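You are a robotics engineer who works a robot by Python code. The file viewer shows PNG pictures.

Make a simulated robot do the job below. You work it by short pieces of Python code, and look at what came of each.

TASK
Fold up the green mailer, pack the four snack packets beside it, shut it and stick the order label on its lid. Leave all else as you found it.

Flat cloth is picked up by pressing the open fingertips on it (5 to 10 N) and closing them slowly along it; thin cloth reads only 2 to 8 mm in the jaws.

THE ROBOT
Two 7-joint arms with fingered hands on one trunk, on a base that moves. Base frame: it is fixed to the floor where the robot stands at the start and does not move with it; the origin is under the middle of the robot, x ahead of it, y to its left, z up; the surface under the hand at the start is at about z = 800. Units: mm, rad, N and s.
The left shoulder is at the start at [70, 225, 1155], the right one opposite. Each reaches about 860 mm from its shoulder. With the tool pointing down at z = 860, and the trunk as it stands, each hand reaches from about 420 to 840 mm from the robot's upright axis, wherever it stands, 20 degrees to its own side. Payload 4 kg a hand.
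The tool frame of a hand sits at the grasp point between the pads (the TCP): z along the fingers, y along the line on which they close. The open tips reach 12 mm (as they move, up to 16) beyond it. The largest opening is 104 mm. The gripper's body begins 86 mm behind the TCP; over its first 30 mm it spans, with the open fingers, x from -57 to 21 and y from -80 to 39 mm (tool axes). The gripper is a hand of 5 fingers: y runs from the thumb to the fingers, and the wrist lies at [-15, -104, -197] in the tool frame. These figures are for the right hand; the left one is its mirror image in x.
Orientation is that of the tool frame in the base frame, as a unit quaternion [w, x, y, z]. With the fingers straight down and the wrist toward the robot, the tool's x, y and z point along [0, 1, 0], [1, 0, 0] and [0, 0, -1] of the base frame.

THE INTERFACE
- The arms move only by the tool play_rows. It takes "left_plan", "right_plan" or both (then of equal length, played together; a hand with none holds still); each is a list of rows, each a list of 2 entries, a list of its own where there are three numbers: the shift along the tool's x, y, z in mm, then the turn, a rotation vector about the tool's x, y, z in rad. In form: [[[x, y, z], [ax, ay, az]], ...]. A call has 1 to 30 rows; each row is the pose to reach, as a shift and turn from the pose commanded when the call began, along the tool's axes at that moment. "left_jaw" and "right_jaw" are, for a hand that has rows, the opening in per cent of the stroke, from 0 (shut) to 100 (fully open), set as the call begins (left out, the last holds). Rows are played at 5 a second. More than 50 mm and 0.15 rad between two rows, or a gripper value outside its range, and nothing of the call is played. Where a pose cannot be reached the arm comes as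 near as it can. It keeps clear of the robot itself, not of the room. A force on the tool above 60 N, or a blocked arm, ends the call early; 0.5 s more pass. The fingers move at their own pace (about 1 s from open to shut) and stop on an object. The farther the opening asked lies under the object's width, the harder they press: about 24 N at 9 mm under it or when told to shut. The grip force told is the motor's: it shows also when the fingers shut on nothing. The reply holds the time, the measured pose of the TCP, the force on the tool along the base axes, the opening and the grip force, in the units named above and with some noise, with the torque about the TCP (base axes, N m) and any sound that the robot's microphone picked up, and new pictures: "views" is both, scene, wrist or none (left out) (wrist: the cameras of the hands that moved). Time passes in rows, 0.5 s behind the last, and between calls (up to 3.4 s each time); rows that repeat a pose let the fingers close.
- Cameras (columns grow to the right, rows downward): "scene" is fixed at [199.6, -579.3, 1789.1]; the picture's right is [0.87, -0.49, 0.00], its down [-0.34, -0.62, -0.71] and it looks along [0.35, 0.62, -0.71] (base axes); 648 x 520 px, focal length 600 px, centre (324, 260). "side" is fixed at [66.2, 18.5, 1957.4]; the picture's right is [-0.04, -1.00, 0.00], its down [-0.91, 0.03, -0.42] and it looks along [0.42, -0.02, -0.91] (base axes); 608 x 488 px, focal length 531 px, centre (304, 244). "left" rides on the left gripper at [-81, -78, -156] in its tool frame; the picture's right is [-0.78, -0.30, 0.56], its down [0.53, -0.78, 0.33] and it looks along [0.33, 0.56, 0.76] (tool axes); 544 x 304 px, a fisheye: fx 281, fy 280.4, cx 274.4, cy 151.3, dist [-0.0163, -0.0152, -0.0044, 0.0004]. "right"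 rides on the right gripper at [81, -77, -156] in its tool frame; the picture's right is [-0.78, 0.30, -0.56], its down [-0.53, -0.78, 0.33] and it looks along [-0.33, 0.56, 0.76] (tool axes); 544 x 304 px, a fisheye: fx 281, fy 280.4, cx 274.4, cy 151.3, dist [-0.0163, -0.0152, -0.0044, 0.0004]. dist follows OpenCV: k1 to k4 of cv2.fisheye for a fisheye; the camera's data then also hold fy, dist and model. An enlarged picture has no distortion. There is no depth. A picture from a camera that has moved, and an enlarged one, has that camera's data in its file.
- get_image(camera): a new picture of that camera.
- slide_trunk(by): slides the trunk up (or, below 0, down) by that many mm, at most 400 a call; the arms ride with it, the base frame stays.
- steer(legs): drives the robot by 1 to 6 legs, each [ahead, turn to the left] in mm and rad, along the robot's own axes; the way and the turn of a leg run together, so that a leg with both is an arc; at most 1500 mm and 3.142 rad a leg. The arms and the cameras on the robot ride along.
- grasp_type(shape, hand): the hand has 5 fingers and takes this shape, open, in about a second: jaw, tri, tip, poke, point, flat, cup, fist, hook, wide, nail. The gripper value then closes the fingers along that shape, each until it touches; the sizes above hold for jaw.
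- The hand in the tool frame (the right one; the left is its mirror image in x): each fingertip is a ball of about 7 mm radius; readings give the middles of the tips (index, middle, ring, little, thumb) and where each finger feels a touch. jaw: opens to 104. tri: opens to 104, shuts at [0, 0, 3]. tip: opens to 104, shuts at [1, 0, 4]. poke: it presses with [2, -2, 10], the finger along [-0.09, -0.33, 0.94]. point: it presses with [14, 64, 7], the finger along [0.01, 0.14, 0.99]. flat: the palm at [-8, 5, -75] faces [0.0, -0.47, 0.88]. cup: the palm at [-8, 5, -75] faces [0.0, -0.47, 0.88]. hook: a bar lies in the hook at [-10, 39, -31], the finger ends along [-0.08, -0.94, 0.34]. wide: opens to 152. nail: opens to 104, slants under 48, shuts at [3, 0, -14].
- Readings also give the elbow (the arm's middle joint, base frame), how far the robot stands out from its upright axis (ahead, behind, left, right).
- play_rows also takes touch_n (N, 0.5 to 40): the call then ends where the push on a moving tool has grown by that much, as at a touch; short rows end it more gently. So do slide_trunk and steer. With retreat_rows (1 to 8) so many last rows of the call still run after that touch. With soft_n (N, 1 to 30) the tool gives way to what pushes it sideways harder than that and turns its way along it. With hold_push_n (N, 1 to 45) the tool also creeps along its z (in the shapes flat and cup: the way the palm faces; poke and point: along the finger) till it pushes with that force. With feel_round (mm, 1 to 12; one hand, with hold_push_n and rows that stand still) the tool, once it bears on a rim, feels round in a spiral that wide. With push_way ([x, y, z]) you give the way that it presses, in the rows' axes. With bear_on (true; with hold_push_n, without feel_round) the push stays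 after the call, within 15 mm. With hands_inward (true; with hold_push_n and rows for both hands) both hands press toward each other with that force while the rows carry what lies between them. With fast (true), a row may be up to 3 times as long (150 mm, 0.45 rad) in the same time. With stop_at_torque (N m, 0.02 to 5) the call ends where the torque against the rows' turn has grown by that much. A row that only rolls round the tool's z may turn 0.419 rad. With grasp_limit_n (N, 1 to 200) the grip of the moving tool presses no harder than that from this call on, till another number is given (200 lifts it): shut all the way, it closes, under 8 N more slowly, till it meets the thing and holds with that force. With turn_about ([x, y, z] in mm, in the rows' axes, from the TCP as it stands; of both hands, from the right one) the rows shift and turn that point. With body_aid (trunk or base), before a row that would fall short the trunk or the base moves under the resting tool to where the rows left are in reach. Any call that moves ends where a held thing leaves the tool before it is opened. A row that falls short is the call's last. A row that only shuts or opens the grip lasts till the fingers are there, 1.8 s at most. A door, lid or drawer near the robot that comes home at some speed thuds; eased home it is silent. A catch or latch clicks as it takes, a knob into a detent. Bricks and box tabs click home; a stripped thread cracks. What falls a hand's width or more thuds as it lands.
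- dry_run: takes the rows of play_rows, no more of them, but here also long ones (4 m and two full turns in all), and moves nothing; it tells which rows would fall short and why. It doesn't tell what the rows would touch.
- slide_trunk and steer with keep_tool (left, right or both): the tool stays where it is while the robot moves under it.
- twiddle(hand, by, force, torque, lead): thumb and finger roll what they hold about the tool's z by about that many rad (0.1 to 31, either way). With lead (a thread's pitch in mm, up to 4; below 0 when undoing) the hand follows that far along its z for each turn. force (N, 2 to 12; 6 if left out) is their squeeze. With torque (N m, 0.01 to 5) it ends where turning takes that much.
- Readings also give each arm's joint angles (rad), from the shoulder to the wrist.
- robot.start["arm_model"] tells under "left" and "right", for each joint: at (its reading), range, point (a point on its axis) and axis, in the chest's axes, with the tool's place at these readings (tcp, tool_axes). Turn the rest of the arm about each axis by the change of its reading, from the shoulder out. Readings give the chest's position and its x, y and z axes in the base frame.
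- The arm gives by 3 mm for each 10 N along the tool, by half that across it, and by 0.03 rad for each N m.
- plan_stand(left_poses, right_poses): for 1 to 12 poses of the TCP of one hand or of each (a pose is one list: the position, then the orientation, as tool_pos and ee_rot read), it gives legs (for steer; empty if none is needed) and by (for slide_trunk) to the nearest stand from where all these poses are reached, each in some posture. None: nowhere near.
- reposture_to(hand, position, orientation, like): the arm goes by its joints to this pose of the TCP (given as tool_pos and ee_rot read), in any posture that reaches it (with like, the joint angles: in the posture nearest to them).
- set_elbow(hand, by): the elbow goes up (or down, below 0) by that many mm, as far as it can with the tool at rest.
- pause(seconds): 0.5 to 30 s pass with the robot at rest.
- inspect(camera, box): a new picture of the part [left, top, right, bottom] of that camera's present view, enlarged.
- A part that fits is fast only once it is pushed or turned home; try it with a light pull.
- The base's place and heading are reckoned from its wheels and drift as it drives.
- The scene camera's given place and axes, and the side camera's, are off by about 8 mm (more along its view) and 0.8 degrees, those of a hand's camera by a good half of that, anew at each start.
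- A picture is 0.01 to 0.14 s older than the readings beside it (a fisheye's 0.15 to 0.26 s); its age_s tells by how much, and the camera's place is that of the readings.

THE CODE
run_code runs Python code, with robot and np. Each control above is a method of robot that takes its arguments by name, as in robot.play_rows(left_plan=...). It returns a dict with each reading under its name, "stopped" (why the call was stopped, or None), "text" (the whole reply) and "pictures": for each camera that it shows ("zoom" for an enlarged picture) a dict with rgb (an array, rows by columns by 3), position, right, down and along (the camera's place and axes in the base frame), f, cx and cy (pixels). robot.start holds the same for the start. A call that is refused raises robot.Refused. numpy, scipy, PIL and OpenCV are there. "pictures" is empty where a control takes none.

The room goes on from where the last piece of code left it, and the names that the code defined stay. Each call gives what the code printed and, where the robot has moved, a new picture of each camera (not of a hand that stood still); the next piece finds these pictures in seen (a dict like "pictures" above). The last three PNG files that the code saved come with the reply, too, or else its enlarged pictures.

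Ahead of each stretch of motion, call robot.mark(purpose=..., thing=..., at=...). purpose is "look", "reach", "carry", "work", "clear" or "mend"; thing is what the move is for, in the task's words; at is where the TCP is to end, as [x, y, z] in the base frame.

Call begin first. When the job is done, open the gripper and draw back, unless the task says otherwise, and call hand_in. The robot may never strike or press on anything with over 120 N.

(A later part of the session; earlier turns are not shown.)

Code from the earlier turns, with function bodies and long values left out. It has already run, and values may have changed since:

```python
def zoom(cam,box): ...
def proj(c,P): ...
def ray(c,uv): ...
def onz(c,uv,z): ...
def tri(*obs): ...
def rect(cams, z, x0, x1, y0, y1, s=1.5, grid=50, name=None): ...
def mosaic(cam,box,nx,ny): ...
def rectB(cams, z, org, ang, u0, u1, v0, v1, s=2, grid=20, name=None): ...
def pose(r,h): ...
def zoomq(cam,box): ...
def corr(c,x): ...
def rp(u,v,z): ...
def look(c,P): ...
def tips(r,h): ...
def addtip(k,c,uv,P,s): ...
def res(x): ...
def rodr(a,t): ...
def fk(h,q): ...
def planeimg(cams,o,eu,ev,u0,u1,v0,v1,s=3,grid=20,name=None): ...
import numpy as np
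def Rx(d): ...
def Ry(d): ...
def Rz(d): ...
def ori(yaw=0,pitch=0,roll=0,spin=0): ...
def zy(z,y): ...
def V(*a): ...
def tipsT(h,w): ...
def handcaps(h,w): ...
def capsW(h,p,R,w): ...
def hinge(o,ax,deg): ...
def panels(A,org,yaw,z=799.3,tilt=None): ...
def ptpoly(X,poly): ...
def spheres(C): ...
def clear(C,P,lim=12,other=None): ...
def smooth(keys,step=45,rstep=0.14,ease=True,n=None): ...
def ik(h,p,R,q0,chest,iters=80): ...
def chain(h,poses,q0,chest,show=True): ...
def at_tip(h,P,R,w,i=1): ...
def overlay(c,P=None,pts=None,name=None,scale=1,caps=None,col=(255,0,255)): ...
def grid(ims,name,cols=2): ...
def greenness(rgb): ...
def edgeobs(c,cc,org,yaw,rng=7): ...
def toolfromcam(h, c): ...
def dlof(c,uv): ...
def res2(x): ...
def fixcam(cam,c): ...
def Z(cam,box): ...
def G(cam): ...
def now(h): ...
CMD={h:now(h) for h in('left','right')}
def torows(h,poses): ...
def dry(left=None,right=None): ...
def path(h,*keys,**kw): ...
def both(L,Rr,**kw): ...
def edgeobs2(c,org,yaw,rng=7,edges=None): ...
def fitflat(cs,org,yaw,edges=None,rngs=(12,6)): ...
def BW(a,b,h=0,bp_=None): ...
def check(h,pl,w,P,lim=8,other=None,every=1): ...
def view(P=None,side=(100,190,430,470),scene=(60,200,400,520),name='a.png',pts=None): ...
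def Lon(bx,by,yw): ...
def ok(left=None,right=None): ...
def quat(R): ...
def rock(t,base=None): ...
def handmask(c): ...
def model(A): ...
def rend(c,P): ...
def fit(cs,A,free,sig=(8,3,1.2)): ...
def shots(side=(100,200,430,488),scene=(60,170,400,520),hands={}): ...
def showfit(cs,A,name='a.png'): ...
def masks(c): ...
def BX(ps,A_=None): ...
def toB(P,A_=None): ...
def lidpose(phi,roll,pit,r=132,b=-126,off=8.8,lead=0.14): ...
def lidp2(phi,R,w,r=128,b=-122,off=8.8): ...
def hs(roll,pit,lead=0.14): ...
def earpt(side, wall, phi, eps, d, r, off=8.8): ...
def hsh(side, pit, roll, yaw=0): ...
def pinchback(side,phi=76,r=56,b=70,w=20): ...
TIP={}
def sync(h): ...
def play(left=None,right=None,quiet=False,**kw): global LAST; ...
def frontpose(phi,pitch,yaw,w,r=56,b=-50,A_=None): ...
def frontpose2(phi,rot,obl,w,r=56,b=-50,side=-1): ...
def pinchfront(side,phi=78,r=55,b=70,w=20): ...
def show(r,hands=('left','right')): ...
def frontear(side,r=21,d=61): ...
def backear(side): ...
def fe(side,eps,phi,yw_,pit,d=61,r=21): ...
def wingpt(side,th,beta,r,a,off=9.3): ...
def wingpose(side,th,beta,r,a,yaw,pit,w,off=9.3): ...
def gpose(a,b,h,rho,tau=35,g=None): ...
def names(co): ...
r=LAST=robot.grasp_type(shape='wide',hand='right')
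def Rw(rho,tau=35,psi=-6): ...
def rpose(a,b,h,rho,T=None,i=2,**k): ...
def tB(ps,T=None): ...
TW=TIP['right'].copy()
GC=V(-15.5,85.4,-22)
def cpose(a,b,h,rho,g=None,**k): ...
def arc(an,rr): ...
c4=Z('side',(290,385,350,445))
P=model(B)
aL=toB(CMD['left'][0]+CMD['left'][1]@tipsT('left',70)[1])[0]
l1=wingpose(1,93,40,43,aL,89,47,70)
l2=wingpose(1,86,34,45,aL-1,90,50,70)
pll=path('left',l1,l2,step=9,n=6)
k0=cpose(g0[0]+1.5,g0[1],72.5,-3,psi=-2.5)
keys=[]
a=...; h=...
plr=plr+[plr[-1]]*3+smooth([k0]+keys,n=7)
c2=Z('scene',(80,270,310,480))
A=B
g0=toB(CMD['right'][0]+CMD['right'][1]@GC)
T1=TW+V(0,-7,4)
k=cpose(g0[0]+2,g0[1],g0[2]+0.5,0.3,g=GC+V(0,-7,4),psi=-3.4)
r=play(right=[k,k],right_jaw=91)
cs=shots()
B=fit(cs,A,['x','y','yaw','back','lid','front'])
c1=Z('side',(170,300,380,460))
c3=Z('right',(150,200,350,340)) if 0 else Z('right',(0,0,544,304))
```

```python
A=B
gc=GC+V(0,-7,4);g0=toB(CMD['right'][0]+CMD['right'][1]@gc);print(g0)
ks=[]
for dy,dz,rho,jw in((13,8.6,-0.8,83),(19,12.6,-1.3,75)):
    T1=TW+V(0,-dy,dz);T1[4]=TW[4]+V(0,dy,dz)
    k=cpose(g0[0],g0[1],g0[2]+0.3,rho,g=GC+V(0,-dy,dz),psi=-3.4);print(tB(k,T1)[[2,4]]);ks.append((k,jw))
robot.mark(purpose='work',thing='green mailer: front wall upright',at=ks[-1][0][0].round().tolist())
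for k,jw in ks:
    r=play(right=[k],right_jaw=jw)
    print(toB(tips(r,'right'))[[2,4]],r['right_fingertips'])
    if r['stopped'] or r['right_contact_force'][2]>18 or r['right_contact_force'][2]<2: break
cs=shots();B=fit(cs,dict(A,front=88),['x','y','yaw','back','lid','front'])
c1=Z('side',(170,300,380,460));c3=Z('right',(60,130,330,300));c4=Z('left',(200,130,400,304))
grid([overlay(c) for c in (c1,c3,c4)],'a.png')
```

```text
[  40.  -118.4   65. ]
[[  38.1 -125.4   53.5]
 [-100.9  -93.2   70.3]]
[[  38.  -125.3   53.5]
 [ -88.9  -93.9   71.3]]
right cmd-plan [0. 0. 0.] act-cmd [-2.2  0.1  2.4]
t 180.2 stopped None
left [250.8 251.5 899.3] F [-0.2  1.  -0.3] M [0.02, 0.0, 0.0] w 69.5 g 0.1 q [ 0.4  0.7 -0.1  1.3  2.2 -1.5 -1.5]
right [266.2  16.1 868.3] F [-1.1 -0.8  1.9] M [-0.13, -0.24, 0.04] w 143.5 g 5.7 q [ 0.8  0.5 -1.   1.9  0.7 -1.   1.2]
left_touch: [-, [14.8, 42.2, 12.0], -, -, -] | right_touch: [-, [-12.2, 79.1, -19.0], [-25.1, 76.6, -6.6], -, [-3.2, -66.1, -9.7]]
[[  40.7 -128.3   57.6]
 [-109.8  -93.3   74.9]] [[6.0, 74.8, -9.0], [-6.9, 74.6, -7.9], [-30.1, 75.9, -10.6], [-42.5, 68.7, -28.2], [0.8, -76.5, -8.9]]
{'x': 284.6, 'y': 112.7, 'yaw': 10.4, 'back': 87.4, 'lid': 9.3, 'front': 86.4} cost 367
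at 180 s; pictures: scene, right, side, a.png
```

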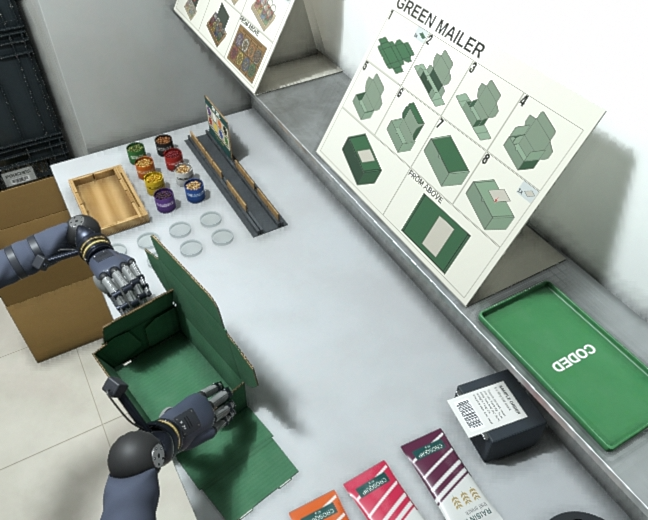

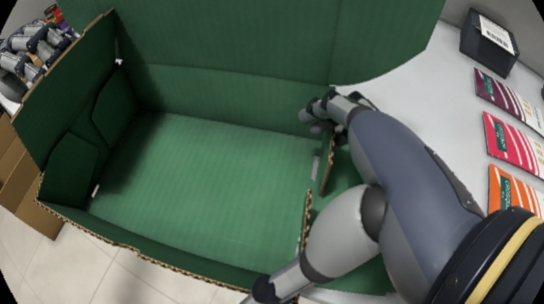

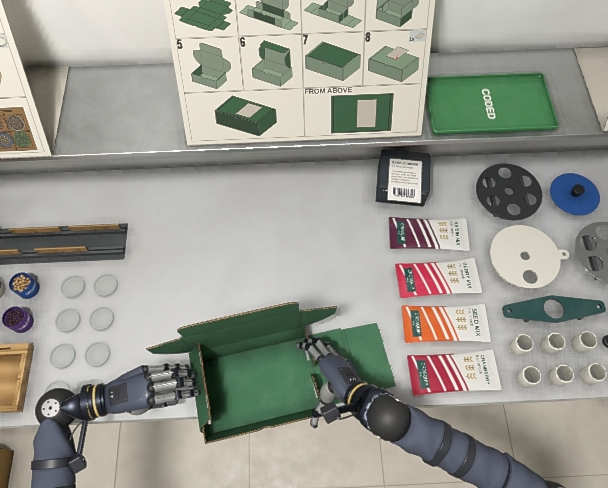

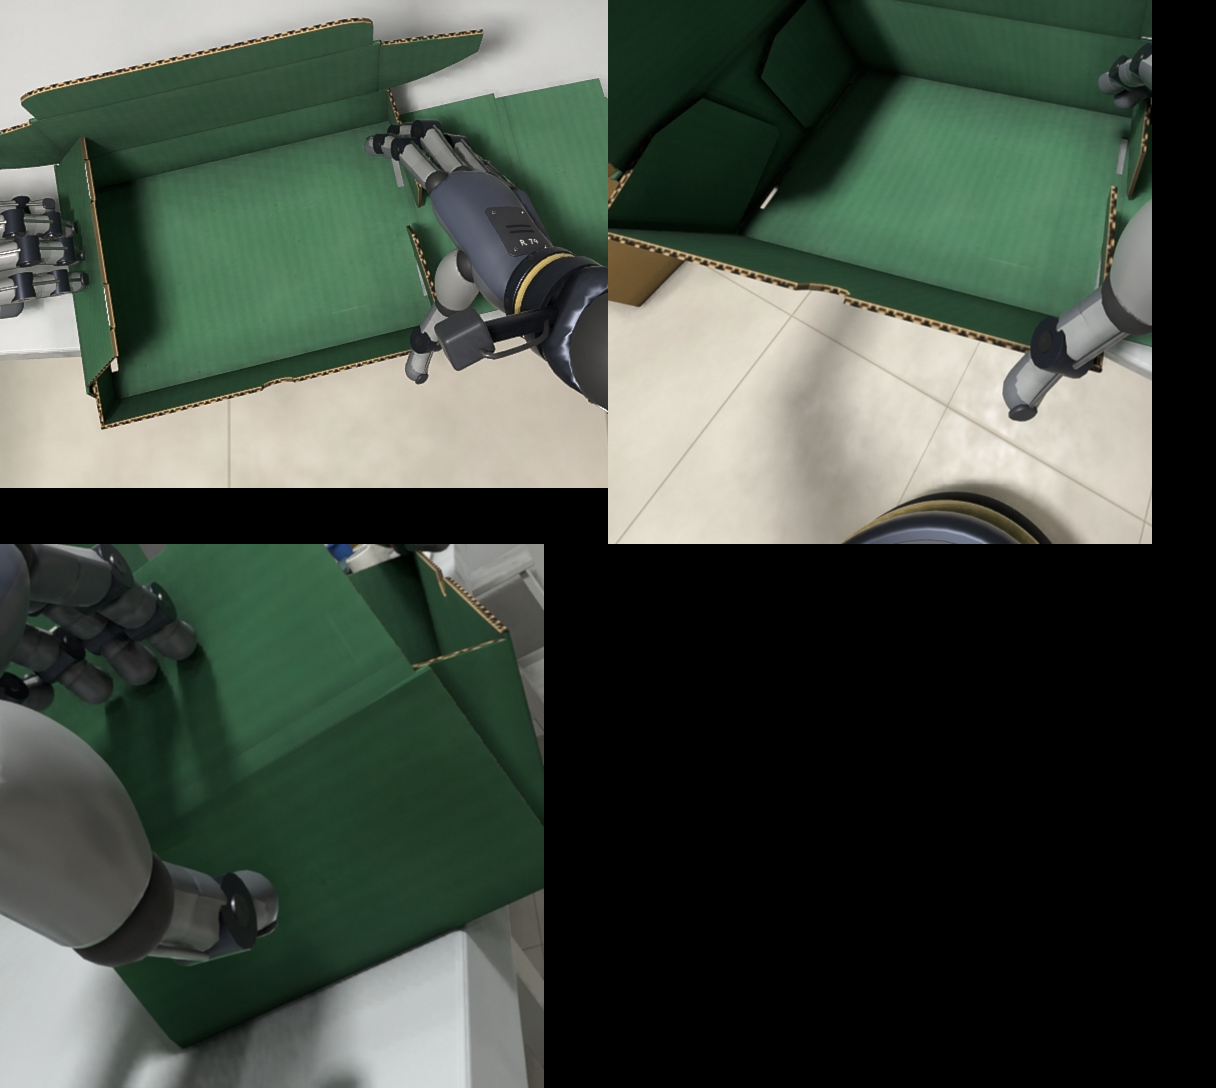

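```python
keep=CMD['right'];sync('right');print(TIP['right'],np.abs(CMD['right'][0]-keep[0]));CMD['right']=keep
print(robot.dry_run(right_plan=[[[0,0,0],[0,0,0]]])['text'][:200])
print([l for l in LAST['text'].split('\n') if 'right' in l])
c1=Z('side',(170,300,380,460));c3=Z('right',(60,130,330,300));c4=Z('left',(280,130,400,304));c2=Z('scene',(70,300,220,460))
A=dict(B,front=76)
grid([overlay(c,model(A)) for c in (c1,c3,c4,c2)],'a.png')
```

```text
[[  6.1  74.8  -9.6]
 [ -7.2  74.8  -7.9]
 [-30.1  75.7 -10.5]
 [-43.1  69.1 -29.3]
 [ -0.2 -75.7  -9. ]] [0.  0.1 0.2]
every row is in reach
right fingertips at the last pose, as now bent (base frame): [[343.0, 24.0, 876.0], [344.0, 14.0, 867.0], [347.0, -6.0, 856.0], [343.0, -28.0, 864.0], [194.0, 2.0, 874.0]]
['right_tool_pos: [266.2, 16.1, 868.3]', 'right_ee_rot: [-0.226, 0.635, 0.712, 0.197]', 'right_contact_force: [-1.1, -0.8, 1.9]', 'right_moment: [-0.13, -0.24, 0.04]', 'right_width: 143.5', 'right_gripper_force: 5.7', 'right_shape: wide', 'right_fingertips: [[6.0, 74.8, -9.0], [-6.9, 74.6, -7.9], [-30.1, 75.9, -10.6], [-42.5, 68.7, -28.2], [0.8, -76.5, -8.9]]', 'right_touch: [-, [-12.2, 79.1, -19.0], [-25.1, 76.6, -6.6], -, [-3.2, -66.1, -9.7]]', 'right_joint angles: [0.778, 0.545, -1.019, 1.911, 0.668, -1.021, 1.237]', 'right_elbow: [24.8, -381.5, 953.4]', "right joints allow a turn about the tool's z of: [2.269, -0.698]"]
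at 180 s; pictures: scene, side, a.png
```

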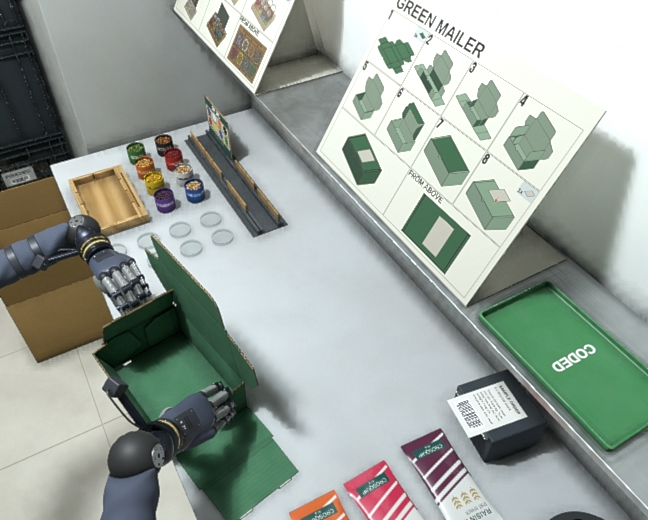

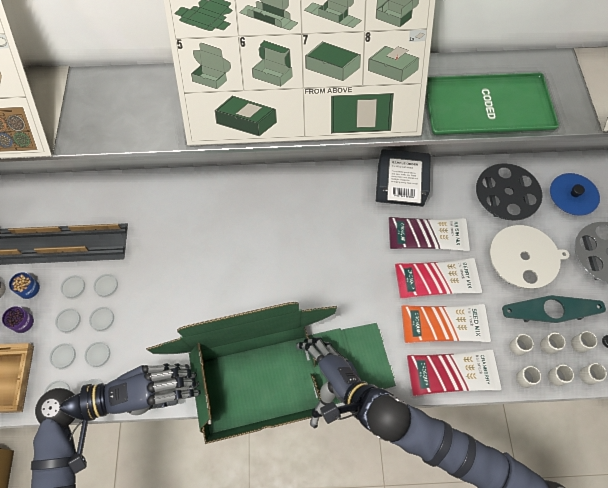

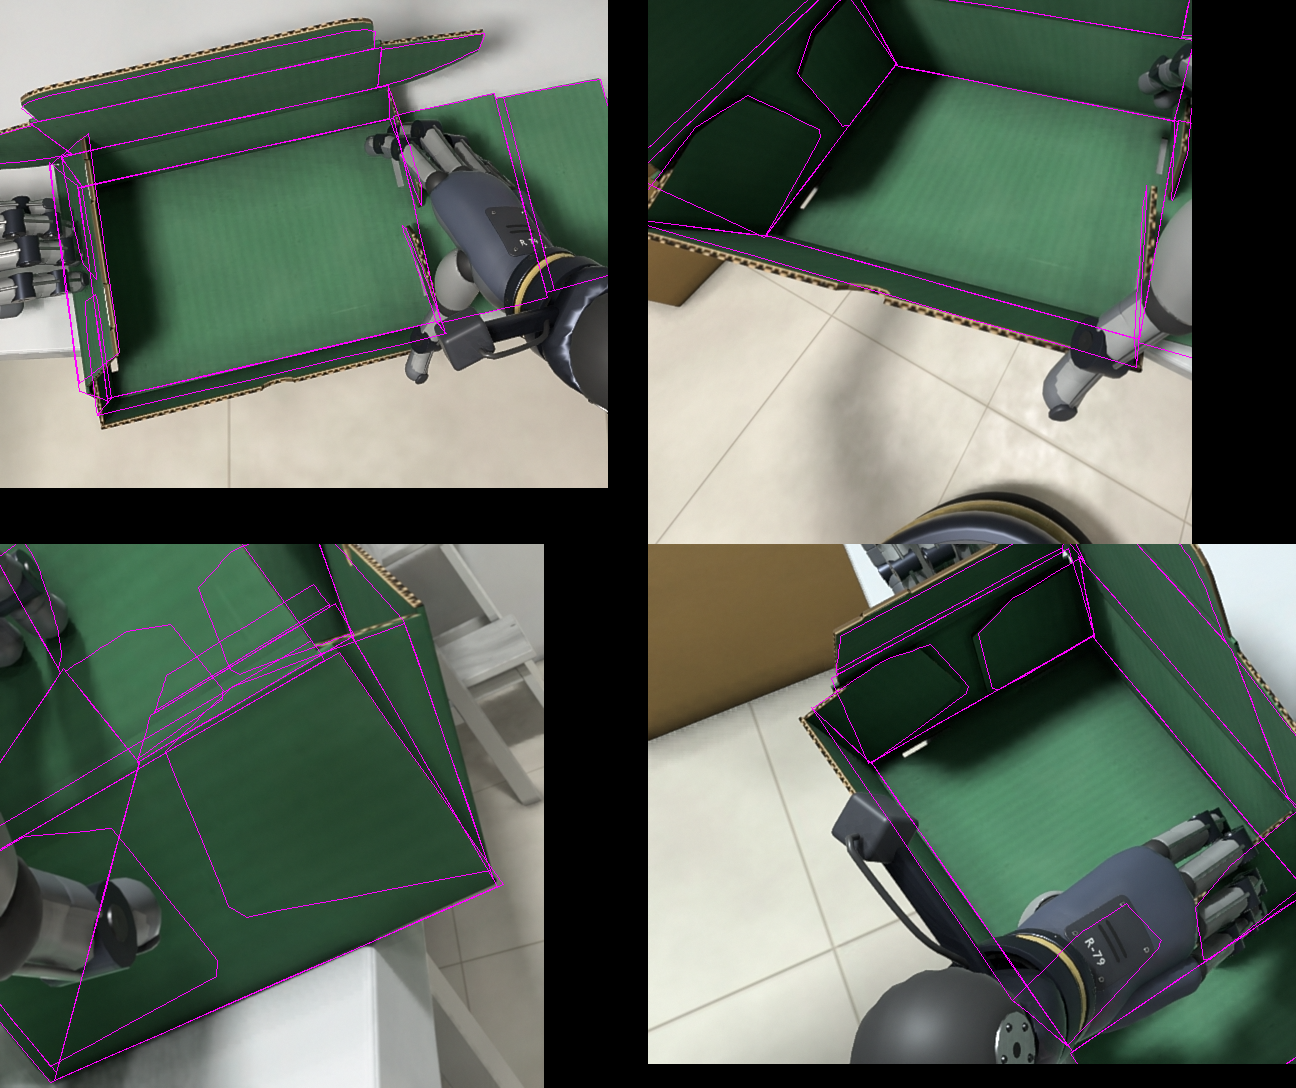

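```python
A['front']=73
p_,R_=CMD['right'];k=(p_+Rz(A['yaw'])@V(2,0,-1),R_)
robot.mark(purpose='work',thing='green mailer: front wall upright',at=k[0].round().tolist())
r=play(right=[k,k,k],right_jaw=78)
print(toB(tips(r,'right'))[[2,4]],r['right_fingertips'])
c1=Z('side',(170,300,380,460));c3=Z('right',(60,130,330,300))
grid([overlay(c,model(A)) for c in (c1,c3)],'a.png')
```

```text
right cmd-plan [0. 0. 0.] act-cmd [-0.7  0.3  3. ]
t 181.1 stopped None
left [250.1 251.6 899.8] F [-0.6  0.   0.5] M [-0.02, -0.03, 0.01] w 69.0 g 0.0 q [ 0.4  0.7 -0.1  1.3  2.2 -1.5 -1.5]
right [269.7  16.7 867.9] F [-2.  -0.7  6.7] M [-0.13, -0.26, -0.01] w 143.7 g 5.3 q [ 0.8  0.5 -1.   1.9  0.7 -1.   1.2]
left_mean force: [0.12, 0.49, 0.84] | left_touch: [-, [12.5, 42.2, 12.4], -, -, -] | right_mean force: [-2.39, -0.81, 5.6] | right_touch: [-, [-12.2, 79.6, -19.1], [-25.5, 78.1, -6.1], -, [-3.3, -66.5, -11.2]]
[[  41.7 -127.2   57.5]
 [-108.6  -91.3   74.2]] [[6.0, 74.8, -9.0], [-6.9, 74.6, -7.9], [-30.1, 75.9, -10.6], [-42.5, 68.7, -28.2], [0.8, -76.5, -8.9]]
at 181 s; pictures: scene, side, a.png
```

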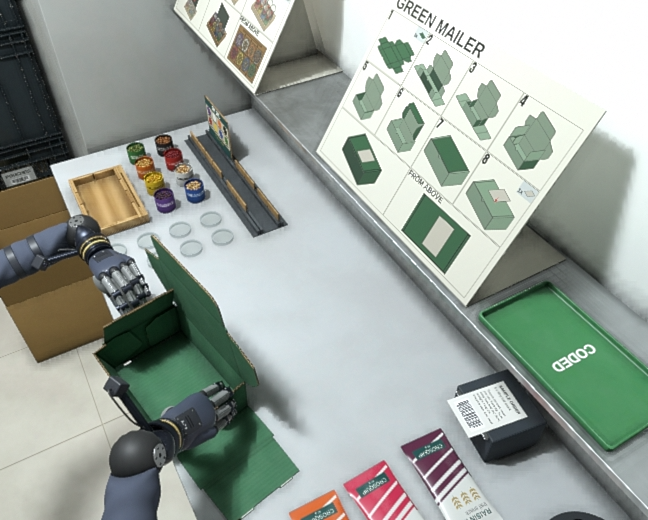

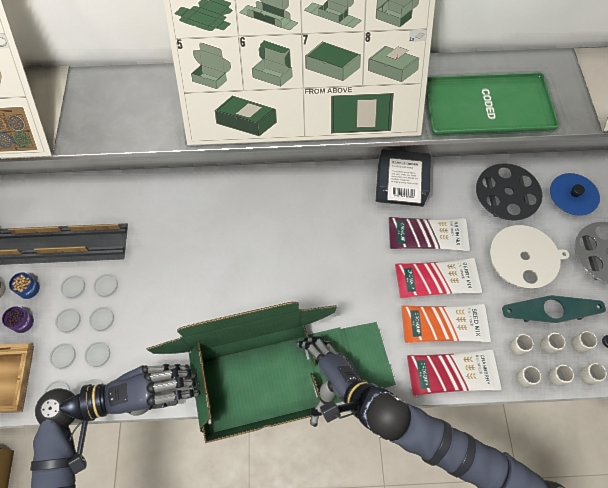

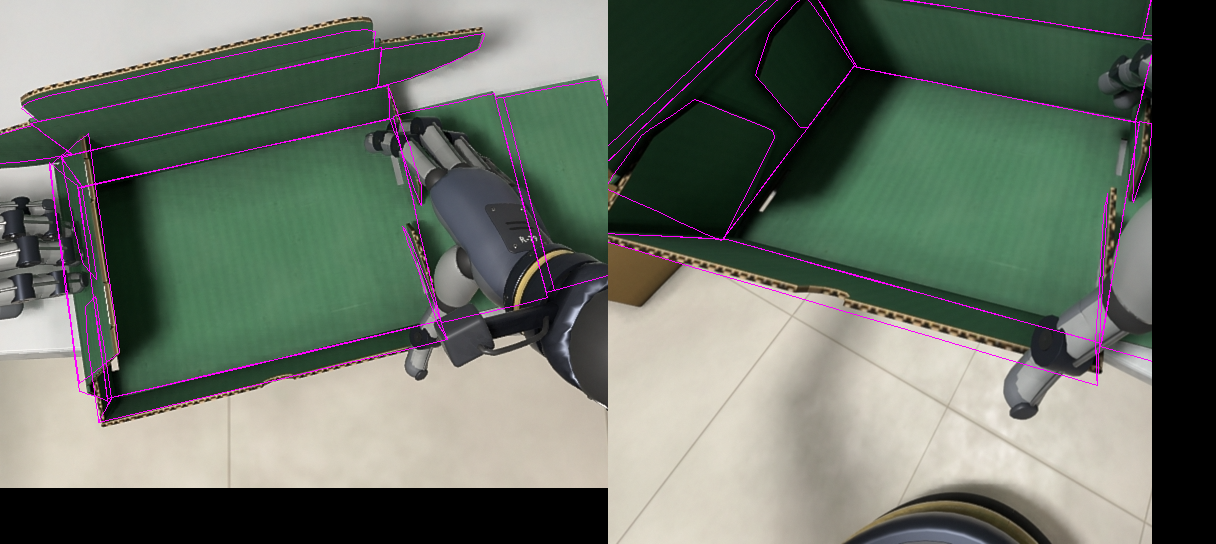

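```python
robot.mark(purpose='work',thing='green mailer: front wall upright',at=CMD['right'][0].round().tolist())
try:
    r=LAST=robot.grasp_type(shape='jaw',hand='right');show(r);print(r['right_fingertips'])
except robot.Refused as e: print('refused',e)
cs=shots();B=fit(cs,dict(A,front=88,back=90),['x','y','yaw','back','lid'])
print(toB(tips(r,'right'),B))
c1=Z('side',(170,300,380,460));c3=Z('right',(60,130,330,300));c4=Z('left',(280,130,400,304))
grid([overlay(c,model(B)) for c in (c1,c3,c4)],'a.png')
```

```text
t 182.0 stopped None
left [250.6 251.4 899.2] F [-0.6  0.2 -0.2] M [0.01, -0.01, 0.01] w 69.0 g 0.1 q [ 0.4  0.7 -0.1  1.3  2.2 -1.5 -1.5]
right [271.6  15.9 870.2] F [1.3 0.2 9.3] M [-0.1, -0.51, 0.04] w 102.6 g 0.2 q [ 0.8  0.5 -1.   1.9  0.7 -1.   1.2]
right_touch: [-, [-10.8, 72.3, -12.3], [-25.1, 70.9, 2.2], -, [0.1, -50.9, -11.2]]
[[5.9, 54.7, 3.6], [-5.9, 67.5, 0.4], [-29.1, 66.5, -2.4], [-43.7, 59.3, -21.6], [0.2, -61.7, 0.8]]
{'x': 288.0, 'y': 113.5, 'yaw': 10.2, 'back': 92.2, 'lid': 1.8} cost 350
[[  21.5  -89.6   69.2]
 [  33.7 -101.8   65.2]
 [  31.5 -122.4   54.2]
 [  22.9 -144.9   61.6]
 [ -95.   -88.9   67.6]]
at 183 s; pictures: scene, right, side, a.png
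```

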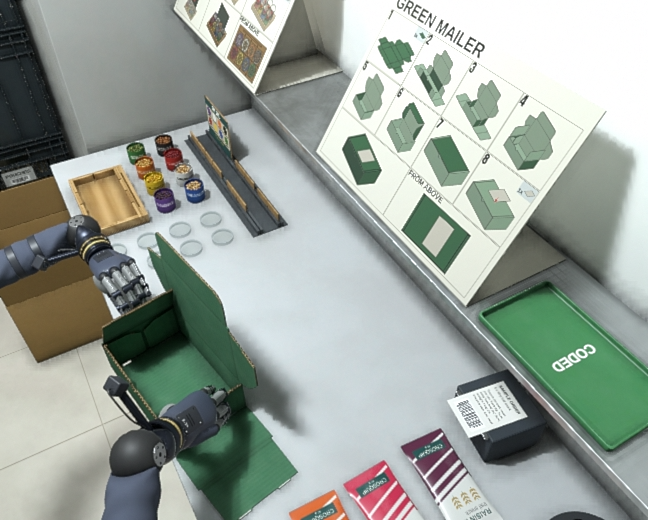

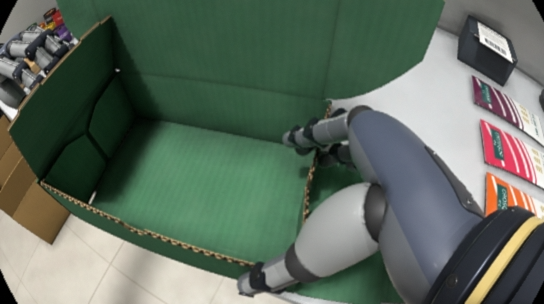

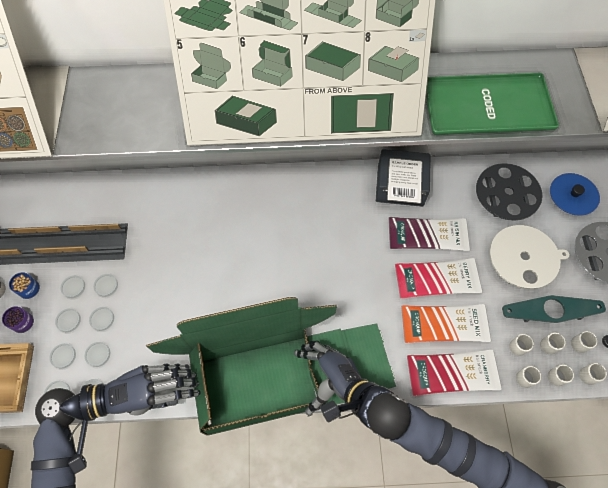

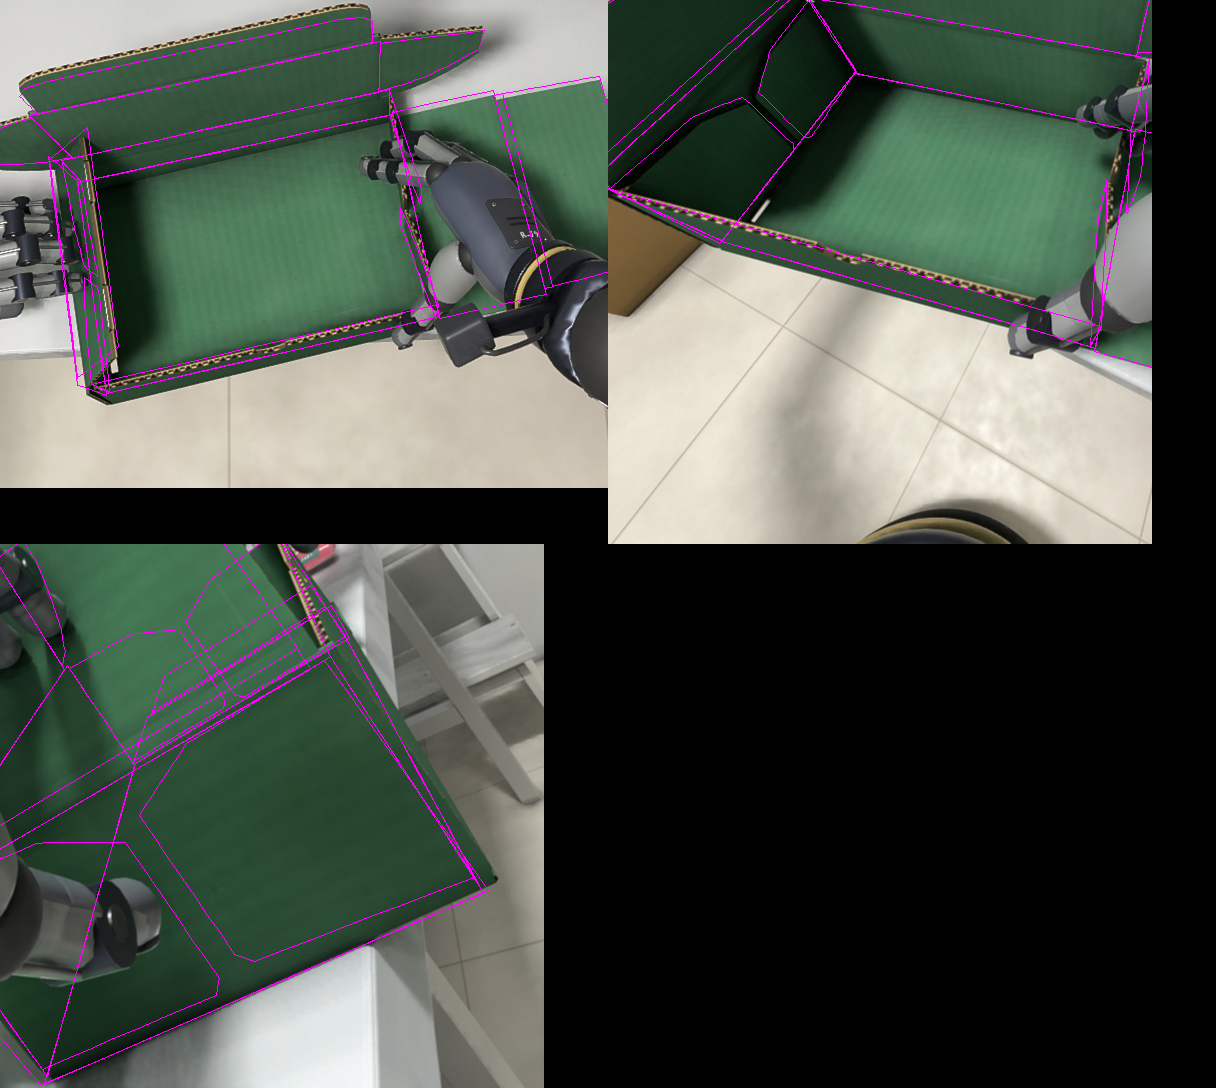

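```python
A.update(x=284.2,y=112.5,yaw=10.1,front=89,back=90,lid=4,outL=89,inL=30)
c1=Z('side',(185,320,265,445));c2=Z('side',(285,310,385,420));c3=Z('right',(100,160,190,250));c4=Z('scene',(90,280,200,400))
grid([overlay(c,model(A)) for c in (c1,c2,c3,c4)],'a.png')
grid([overlay(c) for c in (c1,c2,c3,c4)],'b.png')
print(toB(tips(r,'left')))
```

```text
[[-14.9 112.8 128.4]
 [  1.9 112.2 128.2]
 [ 18.5 115.1 130.3]
 [ 32.7 123.3 139.6]
 [ -7.6 167.9  63.1]]
at 183 s; pictures: a.png, b.png
```

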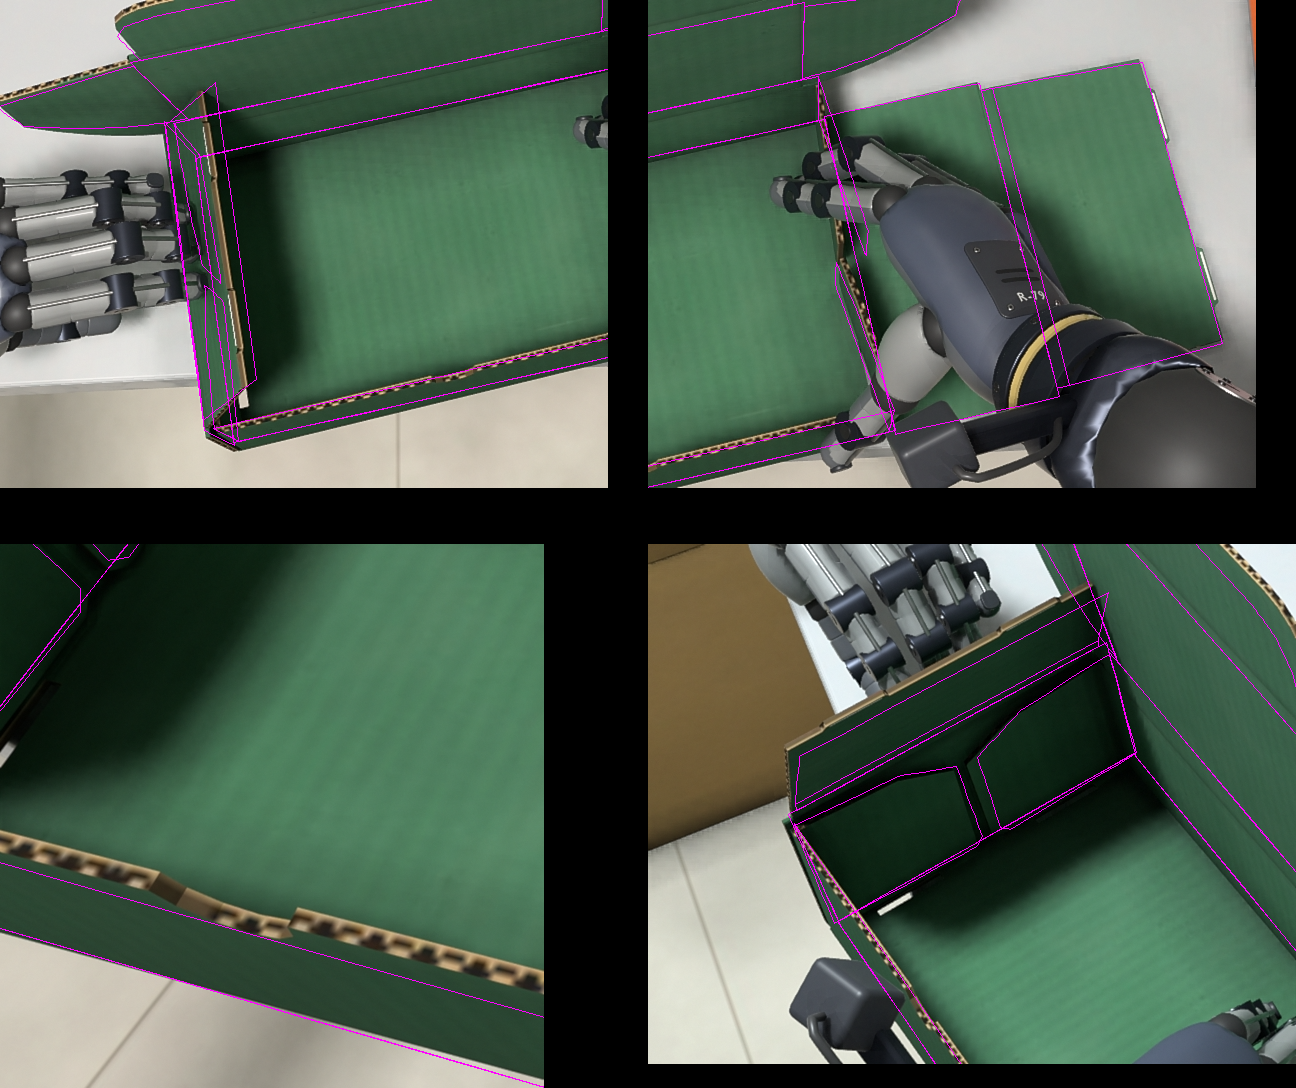

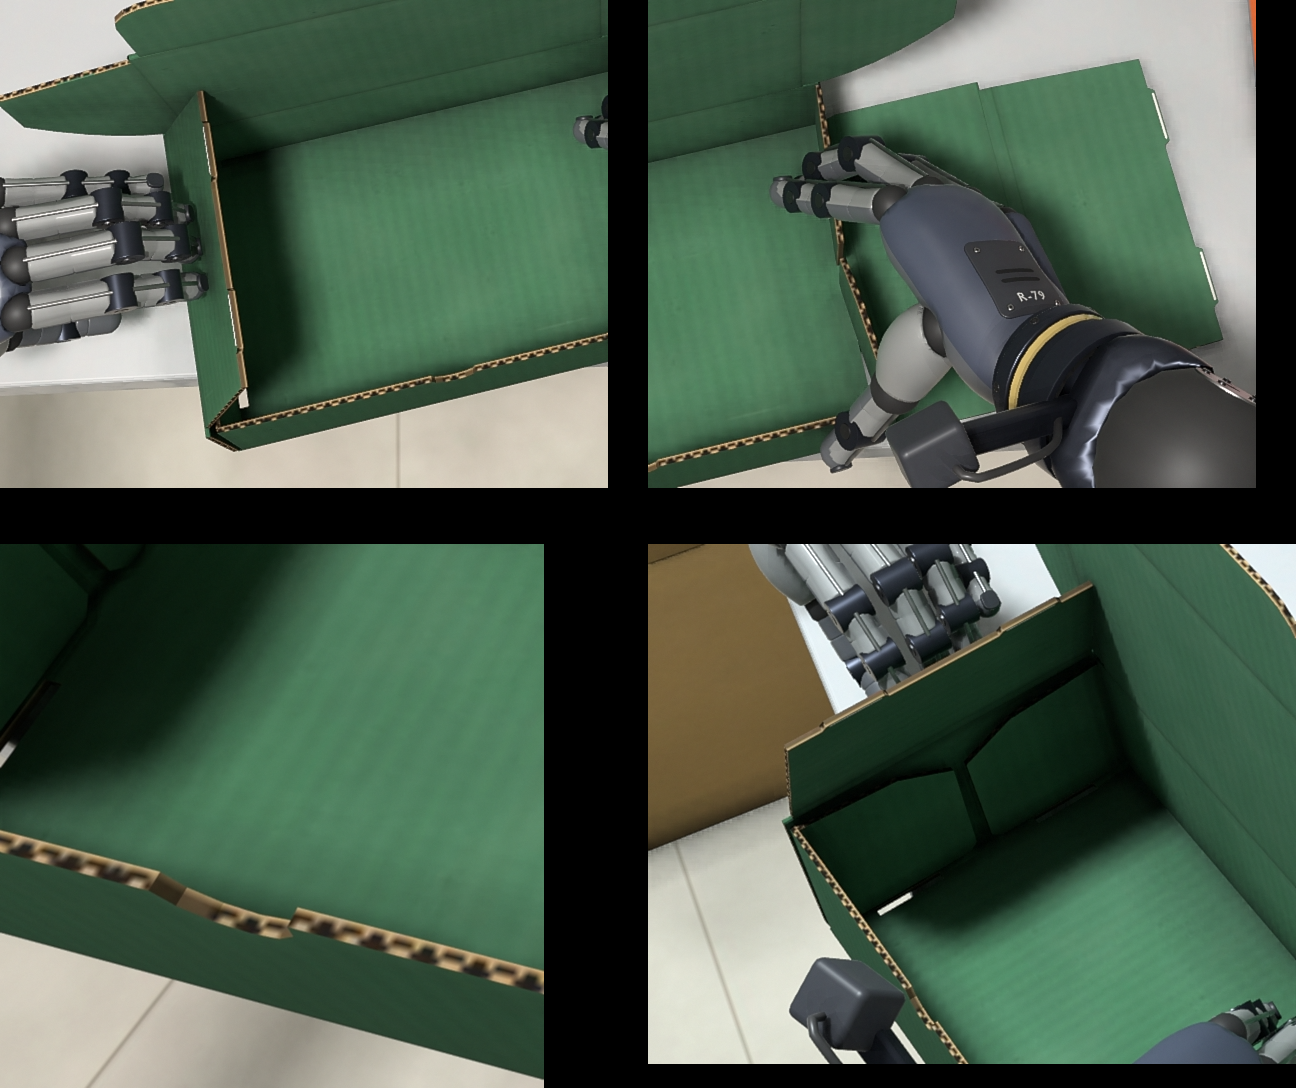

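```python
A.update(front=89.5,back=91,inL=27)
def rollpose(side,beta,r,w,a=0,th=90.3,pmax=48,tb=130.6,yaw=90):
    h='left' if side>0 else 'right'
    for pit in np.arange(pmax,-20,-0.25):
        ps=wingpose(side,th,beta,r,a,yaw,pit,w)
        T=toB(ps[0]+tipsT(h,w)@ps[1].T)
        if side*T[4,1]>=tb: break
    print('beta',beta,'pit',pit,'mid',T[1].round(),'thumb',T[4].round(1));return ps
keys=[rollpose(1,40,39,45),rollpose(1,60,37,45),rollpose(1,82,36,45),rollpose(1,104,36,45)]
pll=path('left',keys[0],n=4)+smooth(keys,n=9)
print(len(pll));ok(left=pll)
for k,be in zip(keys,(40,60,82,104)):
    check('left',[k],45,model(dict(A,outL=90.3,inL=be,lid=12)),6)
robot.mark(purpose='work',thing='green mailer: left inner wall',at=keys[-1][0].round().tolist())
r=play(left=pll,left_jaw=43)
print(toB(tips(r,'left')),r['left_fingertips'])
B=dict(A,outL=90.3,inL=100,lid=12)
c1=Z('side',(185,320,265,445));c2=Z('left',(200,150,400,304));c3=Z('right',(60,130,330,300));c4=Z('scene',(90,280,200,400))
grid([overlay(c) for c in (c1,c2,c3,c4)],'a.png')
```

```text
beta 40 pit 48.0 mid [  0. 100. 121.] thumb [-11.  141.1  77.8]
beta 60 pit 48.0 mid [ -0.  90. 111.] thumb [-11.  130.8  68. ]
beta 82 pit 36.5 mid [ 0. 82. 98.] thumb [-11.  130.7  63.9]
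beta 104 pit 30.0 mid [-0. 79. 83.] thumb [-11.  130.7  54.9]
13
13 rows: in reach
0 [252. 232. 903.] ['inL:m3 1']
0 [254. 222. 894.] ['outL:t3 2', 'inL:m3 1']
0 [254. 217. 885.] ['outL:t3 1', 'inL:m3 1']
0 [255. 215. 874.] ['outL:t3 1', 'inL:m3 1']
left cmd-plan [0. 0. 0.] act-cmd [-0.1 -0.8  2. ]
t 186.4 stopped None
left [254.6 214.3 875.7] F [-0.6 -0.1  3.1] M [-0.11, -0.06, -0.02] w 45.0 g 0.0 q [ 0.4  0.8 -0.3  1.5  1.9 -1.3 -1.2]
right [272.9  16.1 872.3] F [ 1.   0.  12.1] M [-0.5, -0.74, 0.07] w 92.3 g 0.1 q [ 0.8  0.5 -1.   1.9  0.7 -1.   1.2]
left_touch: [[-5.9, 25.9, 8.6], [10.7, 30.8, 13.0], -, -, -] | right_touch: [-, [-11.1, 65.3, -9.0], [-24.5, 64.9, 5.8], -, [1.2, -48.2, 2.2]]
[[-18.5  78.5  85.1]
 [ -0.3  75.   86.5]
 [ 16.6  79.2  89.2]
 [ 31.1  83.5 101.1]
 [-11.2 130.   56.1]] [[-7.0, 28.9, 4.0], [11.2, 32.5, 4.6], [28.1, 30.1, 0.1], [42.6, 32.4, -12.3], [-0.1, -30.3, 3.0]]
at 187 s; pictures: scene, right, left, side, a.png
```

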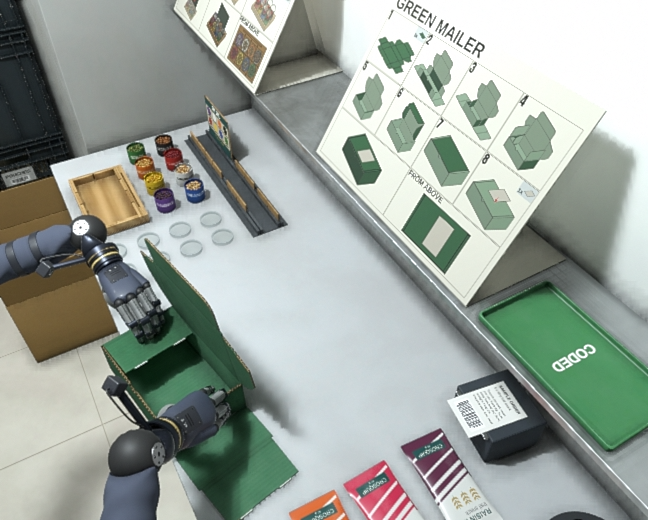

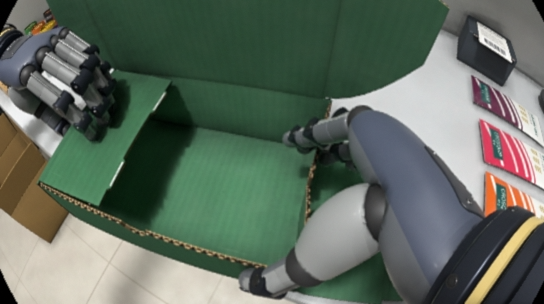

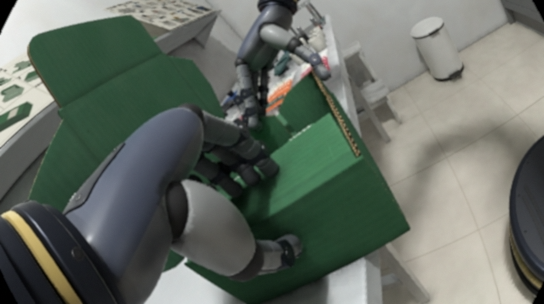

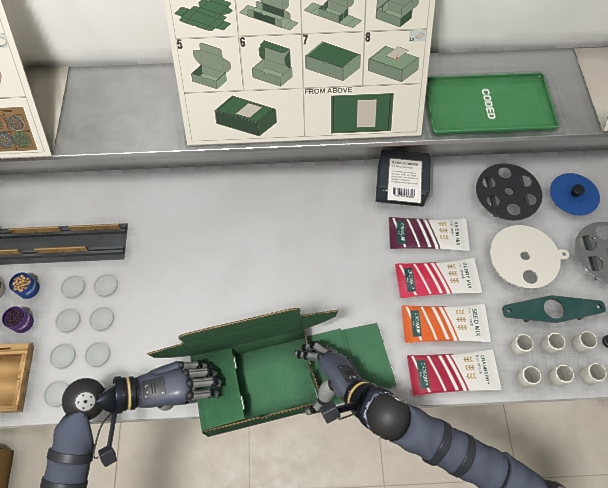

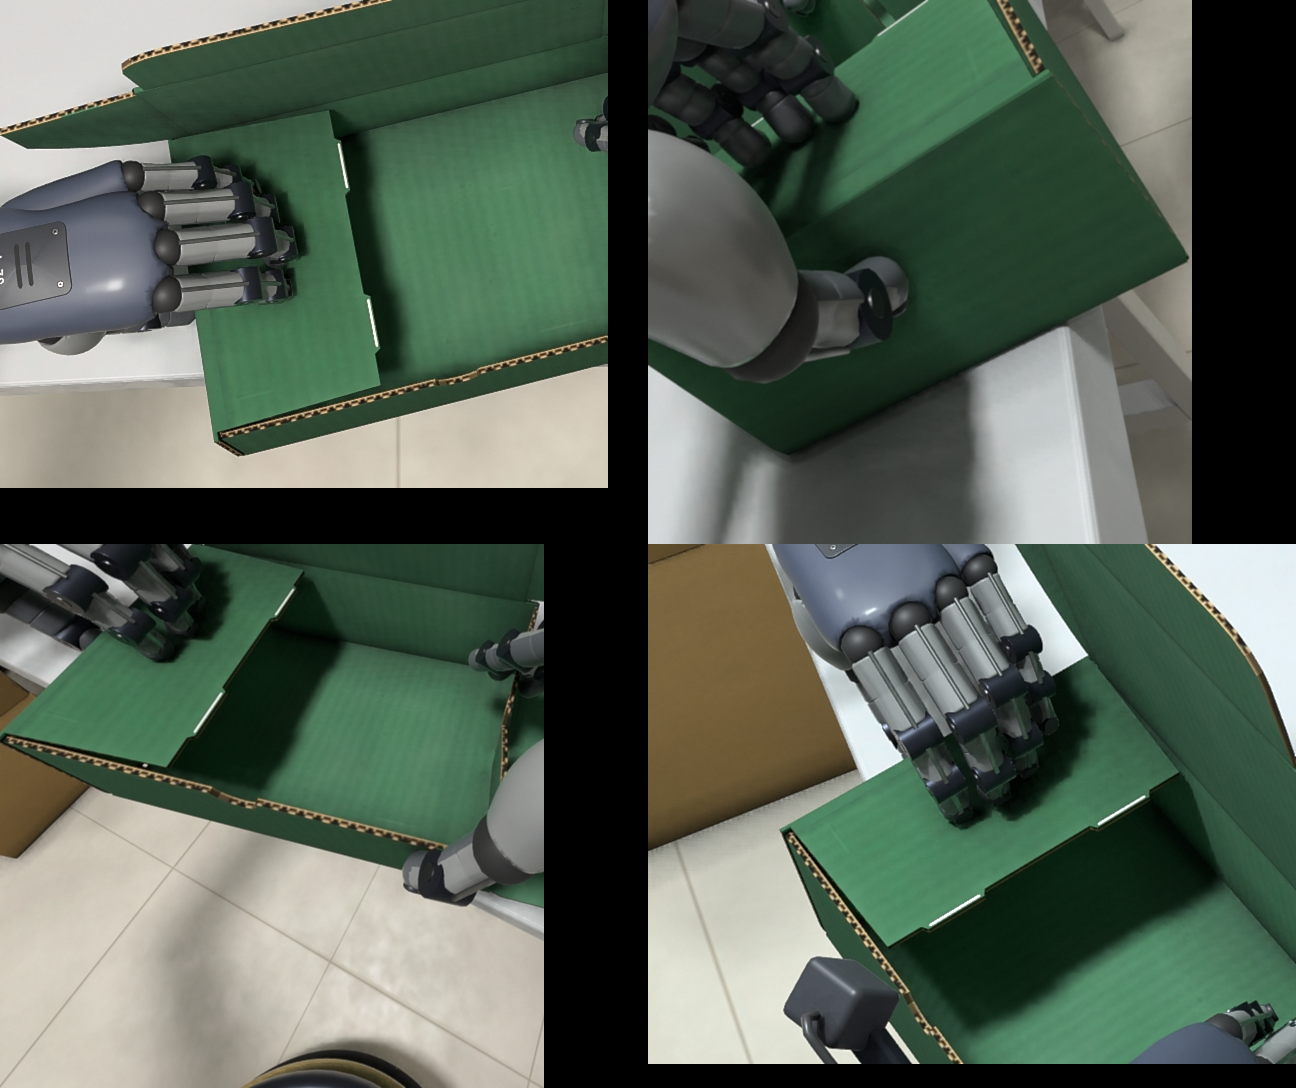

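```python
keep=CMD['right'];sync('right');print(TIP['right'],toB(CMD['right'][0]+TIP['right']@CMD['right'][1].T));CMD['right']=keep
keys=[rollpose(1,120,37,36,a=-1,tb=130.2),rollpose(1,137,40,31,a=-1,tb=130.2),rollpose(1,153,50,31,a=-1,tb=130.2,pmax=16)]
pll=path('left',*keys,n=8)
for k,be in zip(keys,(120,137,153)):
    check('left',[k],31,model(dict(A,outL=90.3,inL=be,lid=12)),6)
wR=(TIP['right'][1,1]*0+LAST['right_width']);print(wR)
ok(left=pll)
robot.mark(purpose='work',thing='green mailer: left inner wall',at=keys[-1][0].round().tolist())
r=play(left=pll,right=[CMD['right']],left_jaw=30,right_jaw=89)
print(toB(tips(r,'left')),r['left_fingertips']);print(toB(tips(r,'right')))
c1=Z('side',(185,320,265,445));c2=Z('left',(200,150,400,304));c3=Z('right',(60,130,330,300));c4=Z('scene',(90,280,200,400))
grid([overlay(c) for c in (c1,c2,c3,c4)],'a.png')
```

```text
[[  5.8  56.8   2.8]
 [ -7.9  59.7   4.2]
 [-29.4  58.6   0.1]
 [-42.8  56.  -19. ]
 [  0.6 -55.5   1.1]] [[  26.5  -89.5   63.3]
 [  28.7 -100.1   54.3]
 [  26.2 -119.9   45.3]
 [  22.3 -141.6   53.3]
 [ -85.9  -87.8   63.3]]
beta 120 pit -19.75 mid [-1. 79. 72.] thumb [-12.  125.6  90.1]
beta 137 pit -19.75 mid [-1. 81. 59.] thumb [-12.  123.3  75.1]
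beta 153 pit -19.75 mid [-1. 84. 40.] thumb [-12.  126.2  56.9]
0 [255. 210. 886.] ['lid:cuff 2', 'tuck:cuff -12', 'outL:t3 2', 'stripL:t3 1', 'inL:m3 1']
0 [255. 210. 872.] ['lid:cuff -4', 'tuck:wrist -11', 'efL:t3 3', 'dustL:cuff -0', 'outL:t3 -6', 'stripL:t3 -6', 'inL:t3 -0']
0 [254. 213. 853.] ['lid:cuff -4', 'tuck:wrist -8', 'efL:t3 1', 'dustL:cuff -3', 'outL:t2 -6', 'stripL:t2 -6', 'inL:t2 -1']
92.3
8 rows: in reach
Traceback (most recent call last):
  File "code104", line 9, in <module>
    r=play(left=pll,right=[CMD['right']],left_jaw=30,right_jaw=89)
  File "code58", line 8, in play
    r=LAST=robot.play_rows(**kw);hs=[h for h,pl in(('left',left),('right',right)) if pl]
           ~~~~~~~~~~~~~~~^^^^^^
Refused: row 4 steps farther than a row can; nothing moved
at 190 s; pictures: scene, side
```

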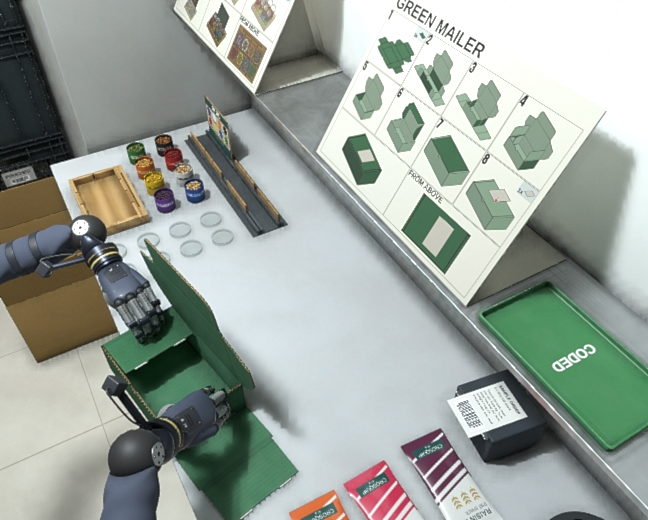

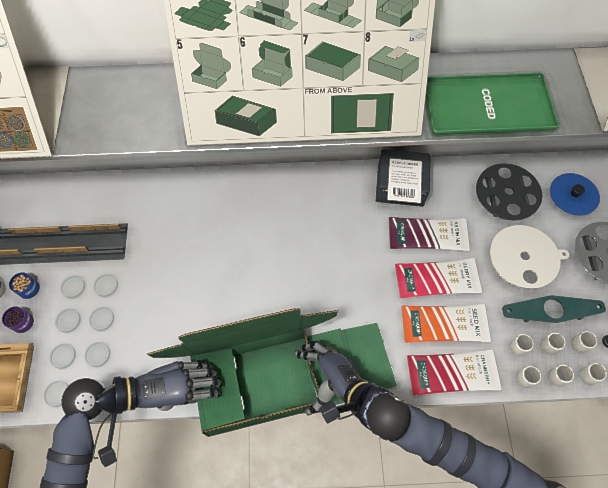

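```python
def thumbpose(side,pit,h,w,a=-12,tb=130.2):
    hd='left' if side>0 else 'right';R=ori(-side*90,pit)
    ps=BX((V(a,side*tb,h)-R@tipsT(hd,w)[4],R));T=toB(ps[0]+tipsT(hd,w)@ps[1].T)
    best=min(((np.linalg.norm(wingpt(side,90.3,be,rr,T[1,0])-T[1]),be,rr) for be in range(60,185) for rr in range(5,77)))
    print('pit',pit,'mid',T[1].round(),'beta,r',best[1:],'tcp',toB(ps[0]).round());return ps,best[1]
ks=[thumbpose(1,27,52,36),thumbpose(1,22,42,31),thumbpose(1,13,27,31)]
keys=[k for k,_ in ks]
pll=path('left',*keys,n=9)
for k,be in ks: check('left',[k],31,model(dict(A,outL=90.3,inL=be,lid=12)),8)
ok(left=pll)
```

```text
pit 27 mid [-1. 85. 74.] beta,r (123, 30) tcp [-12. 109.  66.]
pit 22 mid [-1. 88. 58.] beta,r (145, 35) tcp [-12. 110.  53.]
pit 13 mid [-1. 86. 36.] beta,r (157, 52) tcp [-12. 109.  35.]
0 [253. 218. 868.] ['efL:t3 4', 'outL:t3 -1', 'inL:m3 -1']
0 [253. 219. 855.] ['efL:t3 6', 'outL:t3 1', 'inL:m3 1']
0 [253. 217. 836.] ['efL:t3 6', 'outL:t3 1', 'inL:m3 1']
9 rows: in reach
at 192 s; pictures: scene, side
```

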